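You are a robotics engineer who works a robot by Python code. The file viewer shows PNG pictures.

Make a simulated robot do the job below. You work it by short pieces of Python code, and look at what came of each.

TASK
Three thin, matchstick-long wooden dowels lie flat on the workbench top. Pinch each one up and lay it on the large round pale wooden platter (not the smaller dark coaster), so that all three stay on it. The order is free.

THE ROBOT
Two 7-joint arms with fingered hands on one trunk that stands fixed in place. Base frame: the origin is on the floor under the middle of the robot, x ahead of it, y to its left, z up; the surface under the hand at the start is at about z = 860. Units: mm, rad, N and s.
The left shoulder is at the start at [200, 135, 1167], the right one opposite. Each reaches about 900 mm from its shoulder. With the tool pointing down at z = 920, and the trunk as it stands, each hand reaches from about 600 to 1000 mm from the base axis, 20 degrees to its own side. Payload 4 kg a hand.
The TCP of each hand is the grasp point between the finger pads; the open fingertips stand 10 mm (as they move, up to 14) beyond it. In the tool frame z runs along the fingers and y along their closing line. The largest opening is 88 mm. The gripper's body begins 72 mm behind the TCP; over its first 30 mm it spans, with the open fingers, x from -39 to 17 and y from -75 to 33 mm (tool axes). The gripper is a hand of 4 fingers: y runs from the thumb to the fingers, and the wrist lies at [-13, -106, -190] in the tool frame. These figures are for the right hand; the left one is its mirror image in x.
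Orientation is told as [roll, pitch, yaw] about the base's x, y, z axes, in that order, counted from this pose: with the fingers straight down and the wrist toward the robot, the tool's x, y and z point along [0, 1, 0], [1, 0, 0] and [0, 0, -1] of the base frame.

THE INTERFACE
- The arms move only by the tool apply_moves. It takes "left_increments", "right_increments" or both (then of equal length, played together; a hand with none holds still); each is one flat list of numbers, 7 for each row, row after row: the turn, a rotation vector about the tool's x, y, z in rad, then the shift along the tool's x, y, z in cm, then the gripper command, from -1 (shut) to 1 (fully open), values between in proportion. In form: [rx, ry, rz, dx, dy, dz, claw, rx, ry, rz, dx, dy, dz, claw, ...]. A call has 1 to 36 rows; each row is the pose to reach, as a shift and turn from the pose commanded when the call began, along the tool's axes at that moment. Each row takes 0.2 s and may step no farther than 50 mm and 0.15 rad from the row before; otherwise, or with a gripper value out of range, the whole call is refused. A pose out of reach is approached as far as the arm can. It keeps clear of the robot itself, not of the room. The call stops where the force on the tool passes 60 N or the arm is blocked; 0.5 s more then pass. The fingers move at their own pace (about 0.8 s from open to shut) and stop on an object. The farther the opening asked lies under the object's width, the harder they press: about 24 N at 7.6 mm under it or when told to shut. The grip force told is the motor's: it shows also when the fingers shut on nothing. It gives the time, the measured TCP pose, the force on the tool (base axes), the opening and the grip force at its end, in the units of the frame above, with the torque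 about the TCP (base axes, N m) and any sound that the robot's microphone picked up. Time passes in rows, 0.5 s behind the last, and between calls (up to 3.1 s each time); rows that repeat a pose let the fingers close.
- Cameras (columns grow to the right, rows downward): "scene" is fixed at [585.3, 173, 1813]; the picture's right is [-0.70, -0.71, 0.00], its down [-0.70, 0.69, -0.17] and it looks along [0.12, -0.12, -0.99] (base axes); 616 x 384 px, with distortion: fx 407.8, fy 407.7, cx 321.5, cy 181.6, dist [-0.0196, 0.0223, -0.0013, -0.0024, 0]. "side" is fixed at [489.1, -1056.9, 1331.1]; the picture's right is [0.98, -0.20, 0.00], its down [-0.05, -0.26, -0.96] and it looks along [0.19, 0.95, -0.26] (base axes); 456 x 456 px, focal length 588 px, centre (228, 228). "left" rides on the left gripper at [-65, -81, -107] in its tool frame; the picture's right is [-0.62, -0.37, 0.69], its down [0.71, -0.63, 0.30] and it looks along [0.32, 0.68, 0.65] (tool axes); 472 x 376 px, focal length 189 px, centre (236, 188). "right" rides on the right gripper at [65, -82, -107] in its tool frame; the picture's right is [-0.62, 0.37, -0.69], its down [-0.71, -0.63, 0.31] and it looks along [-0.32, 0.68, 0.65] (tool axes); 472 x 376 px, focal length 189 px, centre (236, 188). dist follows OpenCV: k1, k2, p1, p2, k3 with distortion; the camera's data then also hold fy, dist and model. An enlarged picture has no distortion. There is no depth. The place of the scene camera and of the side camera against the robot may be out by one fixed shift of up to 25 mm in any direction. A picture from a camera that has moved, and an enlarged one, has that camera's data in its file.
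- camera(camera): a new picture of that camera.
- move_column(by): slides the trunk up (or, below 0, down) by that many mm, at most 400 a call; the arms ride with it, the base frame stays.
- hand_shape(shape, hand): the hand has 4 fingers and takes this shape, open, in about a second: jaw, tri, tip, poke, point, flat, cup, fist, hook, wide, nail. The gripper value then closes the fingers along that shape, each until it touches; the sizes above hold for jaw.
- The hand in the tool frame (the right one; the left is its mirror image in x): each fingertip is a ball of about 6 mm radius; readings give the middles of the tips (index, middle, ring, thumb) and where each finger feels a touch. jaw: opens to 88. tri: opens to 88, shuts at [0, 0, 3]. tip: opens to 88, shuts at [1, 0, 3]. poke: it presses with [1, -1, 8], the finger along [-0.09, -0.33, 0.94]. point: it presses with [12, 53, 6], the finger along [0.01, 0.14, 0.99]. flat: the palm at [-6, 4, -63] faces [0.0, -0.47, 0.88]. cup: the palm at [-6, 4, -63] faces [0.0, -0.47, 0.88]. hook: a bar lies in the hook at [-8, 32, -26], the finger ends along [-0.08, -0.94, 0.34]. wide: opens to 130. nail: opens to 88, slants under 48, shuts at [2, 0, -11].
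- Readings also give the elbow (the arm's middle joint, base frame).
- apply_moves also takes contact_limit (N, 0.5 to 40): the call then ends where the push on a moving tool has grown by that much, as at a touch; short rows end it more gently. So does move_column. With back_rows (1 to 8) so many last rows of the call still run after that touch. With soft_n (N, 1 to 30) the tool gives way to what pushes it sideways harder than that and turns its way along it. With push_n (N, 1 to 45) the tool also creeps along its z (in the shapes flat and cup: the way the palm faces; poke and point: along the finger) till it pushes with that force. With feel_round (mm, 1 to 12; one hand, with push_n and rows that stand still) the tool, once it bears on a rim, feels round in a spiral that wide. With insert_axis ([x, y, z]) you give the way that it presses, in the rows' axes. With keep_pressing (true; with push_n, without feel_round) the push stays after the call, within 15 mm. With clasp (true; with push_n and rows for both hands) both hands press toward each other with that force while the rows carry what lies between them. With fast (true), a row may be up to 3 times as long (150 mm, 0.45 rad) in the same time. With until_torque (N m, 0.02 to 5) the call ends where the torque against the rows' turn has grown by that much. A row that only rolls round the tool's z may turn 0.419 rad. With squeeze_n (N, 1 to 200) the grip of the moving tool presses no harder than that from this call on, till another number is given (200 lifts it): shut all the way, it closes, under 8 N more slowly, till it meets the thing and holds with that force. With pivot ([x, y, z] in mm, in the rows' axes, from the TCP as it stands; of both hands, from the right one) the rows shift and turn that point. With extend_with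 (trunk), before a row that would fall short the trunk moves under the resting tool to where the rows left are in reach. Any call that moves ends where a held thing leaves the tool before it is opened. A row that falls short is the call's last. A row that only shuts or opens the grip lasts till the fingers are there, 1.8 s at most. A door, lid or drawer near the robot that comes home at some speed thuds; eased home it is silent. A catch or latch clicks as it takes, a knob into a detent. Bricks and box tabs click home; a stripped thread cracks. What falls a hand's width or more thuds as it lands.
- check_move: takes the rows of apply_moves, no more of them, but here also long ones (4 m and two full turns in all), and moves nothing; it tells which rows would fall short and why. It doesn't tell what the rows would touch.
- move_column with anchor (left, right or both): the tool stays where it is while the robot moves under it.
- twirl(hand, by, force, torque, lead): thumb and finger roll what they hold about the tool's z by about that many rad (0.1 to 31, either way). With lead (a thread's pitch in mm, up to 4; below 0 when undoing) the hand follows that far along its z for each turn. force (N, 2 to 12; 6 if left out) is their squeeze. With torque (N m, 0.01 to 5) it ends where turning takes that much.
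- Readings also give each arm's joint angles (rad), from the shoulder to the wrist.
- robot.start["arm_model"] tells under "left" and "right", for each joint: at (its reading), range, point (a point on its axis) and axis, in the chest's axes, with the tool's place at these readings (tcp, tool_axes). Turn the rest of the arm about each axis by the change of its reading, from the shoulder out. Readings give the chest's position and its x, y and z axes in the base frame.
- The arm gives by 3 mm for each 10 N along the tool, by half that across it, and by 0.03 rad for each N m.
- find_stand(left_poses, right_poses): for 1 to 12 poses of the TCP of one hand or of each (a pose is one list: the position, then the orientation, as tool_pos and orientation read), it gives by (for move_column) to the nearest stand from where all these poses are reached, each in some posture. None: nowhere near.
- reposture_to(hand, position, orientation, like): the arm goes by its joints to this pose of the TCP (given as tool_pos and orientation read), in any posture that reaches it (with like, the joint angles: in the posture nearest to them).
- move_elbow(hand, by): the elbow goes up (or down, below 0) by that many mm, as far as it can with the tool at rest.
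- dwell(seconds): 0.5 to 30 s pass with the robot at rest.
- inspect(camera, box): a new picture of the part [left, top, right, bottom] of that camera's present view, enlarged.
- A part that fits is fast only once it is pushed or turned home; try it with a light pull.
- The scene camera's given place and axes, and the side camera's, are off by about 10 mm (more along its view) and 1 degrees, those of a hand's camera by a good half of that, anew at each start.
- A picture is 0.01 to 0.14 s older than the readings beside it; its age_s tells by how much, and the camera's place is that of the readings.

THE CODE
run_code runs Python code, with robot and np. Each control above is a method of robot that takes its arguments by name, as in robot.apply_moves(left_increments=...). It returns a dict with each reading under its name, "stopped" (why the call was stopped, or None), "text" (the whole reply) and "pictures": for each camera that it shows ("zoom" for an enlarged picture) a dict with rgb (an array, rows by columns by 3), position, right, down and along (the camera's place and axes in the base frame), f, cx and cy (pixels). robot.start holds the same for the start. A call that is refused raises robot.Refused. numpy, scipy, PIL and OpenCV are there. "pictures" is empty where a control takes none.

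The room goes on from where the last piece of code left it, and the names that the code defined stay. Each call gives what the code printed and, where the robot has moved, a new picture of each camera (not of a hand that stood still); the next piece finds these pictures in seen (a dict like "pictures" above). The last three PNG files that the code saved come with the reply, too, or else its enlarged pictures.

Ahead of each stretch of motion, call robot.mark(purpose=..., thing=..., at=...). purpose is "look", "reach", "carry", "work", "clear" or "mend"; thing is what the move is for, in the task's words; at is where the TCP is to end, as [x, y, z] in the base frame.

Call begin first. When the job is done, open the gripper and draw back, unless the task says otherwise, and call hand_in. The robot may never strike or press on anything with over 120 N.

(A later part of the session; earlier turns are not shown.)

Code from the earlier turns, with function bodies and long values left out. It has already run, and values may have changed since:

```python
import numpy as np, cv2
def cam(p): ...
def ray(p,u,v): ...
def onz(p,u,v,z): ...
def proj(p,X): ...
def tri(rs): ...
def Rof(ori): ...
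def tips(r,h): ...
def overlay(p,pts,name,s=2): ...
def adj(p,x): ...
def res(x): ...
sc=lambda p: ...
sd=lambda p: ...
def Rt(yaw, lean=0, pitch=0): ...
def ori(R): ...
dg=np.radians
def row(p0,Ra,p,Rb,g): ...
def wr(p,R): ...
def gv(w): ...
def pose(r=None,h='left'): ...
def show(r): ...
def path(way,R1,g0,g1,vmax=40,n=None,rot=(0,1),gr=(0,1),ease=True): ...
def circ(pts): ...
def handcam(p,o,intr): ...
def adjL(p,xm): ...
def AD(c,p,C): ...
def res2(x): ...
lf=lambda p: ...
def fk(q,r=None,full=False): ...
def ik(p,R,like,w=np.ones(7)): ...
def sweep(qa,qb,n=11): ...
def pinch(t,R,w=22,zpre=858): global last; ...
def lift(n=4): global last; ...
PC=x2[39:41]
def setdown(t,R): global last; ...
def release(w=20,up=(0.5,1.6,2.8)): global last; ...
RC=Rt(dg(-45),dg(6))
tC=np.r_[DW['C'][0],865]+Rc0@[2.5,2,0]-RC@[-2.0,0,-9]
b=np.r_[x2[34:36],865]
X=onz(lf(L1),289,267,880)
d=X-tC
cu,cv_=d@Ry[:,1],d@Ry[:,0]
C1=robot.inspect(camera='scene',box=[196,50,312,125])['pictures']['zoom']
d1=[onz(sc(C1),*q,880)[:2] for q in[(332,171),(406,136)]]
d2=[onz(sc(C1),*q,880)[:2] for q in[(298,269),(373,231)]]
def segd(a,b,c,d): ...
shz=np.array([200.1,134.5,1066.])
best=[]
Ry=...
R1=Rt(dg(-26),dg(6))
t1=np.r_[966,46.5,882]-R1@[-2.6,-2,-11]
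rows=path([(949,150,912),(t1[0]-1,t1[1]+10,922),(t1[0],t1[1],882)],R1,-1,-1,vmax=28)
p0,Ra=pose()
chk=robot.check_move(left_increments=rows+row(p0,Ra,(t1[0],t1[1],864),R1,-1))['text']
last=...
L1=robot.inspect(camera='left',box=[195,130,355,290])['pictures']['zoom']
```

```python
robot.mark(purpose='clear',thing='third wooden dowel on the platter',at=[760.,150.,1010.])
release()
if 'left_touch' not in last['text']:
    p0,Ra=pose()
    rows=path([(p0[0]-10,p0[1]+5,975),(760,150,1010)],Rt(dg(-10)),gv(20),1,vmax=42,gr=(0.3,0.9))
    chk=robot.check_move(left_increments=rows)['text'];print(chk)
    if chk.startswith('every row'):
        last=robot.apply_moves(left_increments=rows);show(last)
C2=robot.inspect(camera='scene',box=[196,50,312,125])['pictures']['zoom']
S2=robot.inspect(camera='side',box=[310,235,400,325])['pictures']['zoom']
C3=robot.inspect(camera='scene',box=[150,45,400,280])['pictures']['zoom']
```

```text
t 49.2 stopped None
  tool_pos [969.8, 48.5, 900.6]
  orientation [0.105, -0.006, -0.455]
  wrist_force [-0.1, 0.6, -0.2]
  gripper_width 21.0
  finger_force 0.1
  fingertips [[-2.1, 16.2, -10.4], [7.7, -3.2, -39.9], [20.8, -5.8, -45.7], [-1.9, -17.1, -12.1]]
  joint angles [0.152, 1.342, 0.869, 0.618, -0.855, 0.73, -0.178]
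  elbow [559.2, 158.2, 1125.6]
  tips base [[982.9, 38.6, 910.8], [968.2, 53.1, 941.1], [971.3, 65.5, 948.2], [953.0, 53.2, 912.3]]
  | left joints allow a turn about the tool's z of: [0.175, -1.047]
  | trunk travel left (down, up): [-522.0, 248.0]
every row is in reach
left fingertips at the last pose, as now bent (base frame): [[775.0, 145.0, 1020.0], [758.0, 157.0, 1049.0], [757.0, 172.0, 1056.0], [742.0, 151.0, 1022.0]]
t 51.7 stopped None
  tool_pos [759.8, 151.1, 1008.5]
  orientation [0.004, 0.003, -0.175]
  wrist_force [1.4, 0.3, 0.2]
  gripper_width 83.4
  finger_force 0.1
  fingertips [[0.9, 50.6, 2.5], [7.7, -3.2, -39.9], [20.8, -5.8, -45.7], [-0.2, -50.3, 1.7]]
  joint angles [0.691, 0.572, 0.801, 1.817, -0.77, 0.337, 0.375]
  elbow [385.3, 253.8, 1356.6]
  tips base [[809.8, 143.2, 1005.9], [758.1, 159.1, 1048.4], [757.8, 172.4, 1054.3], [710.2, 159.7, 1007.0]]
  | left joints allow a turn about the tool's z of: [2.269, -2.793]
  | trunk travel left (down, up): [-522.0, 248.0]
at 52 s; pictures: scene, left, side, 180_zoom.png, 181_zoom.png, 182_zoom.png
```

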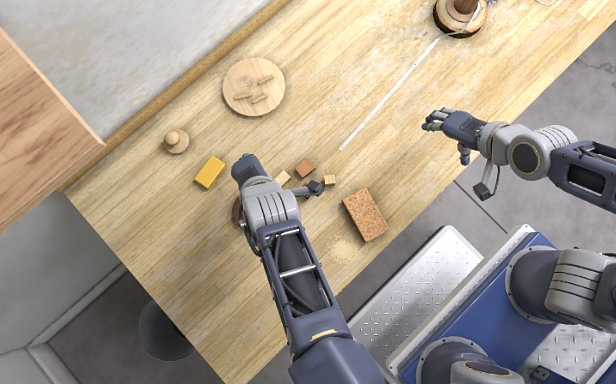

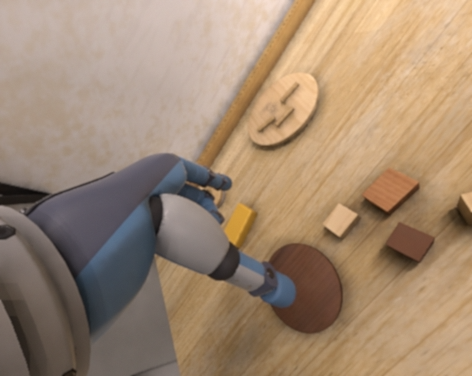

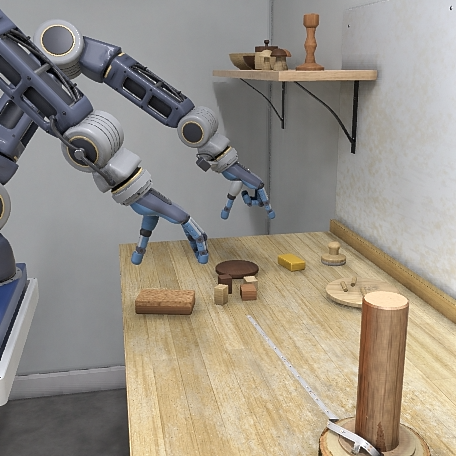

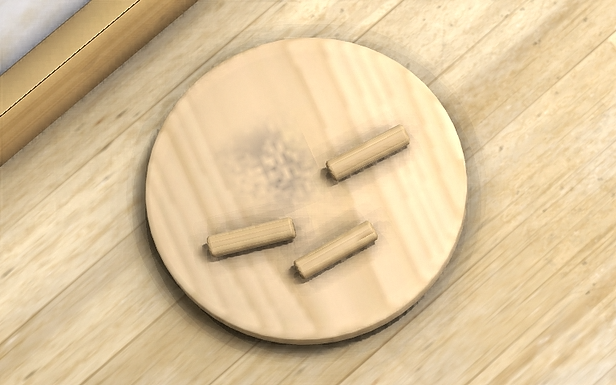

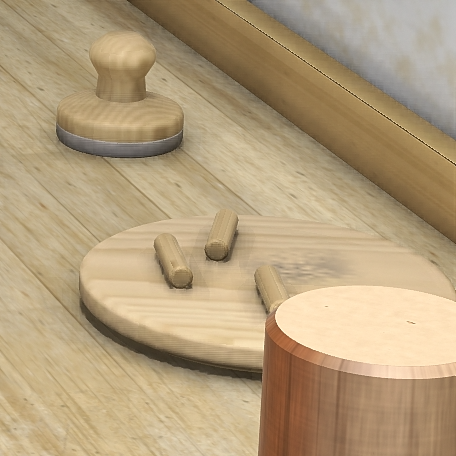

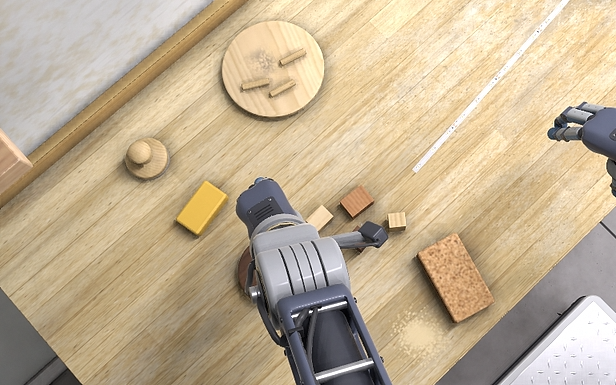

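Request:
hand_in()

```text
Handed in.
```

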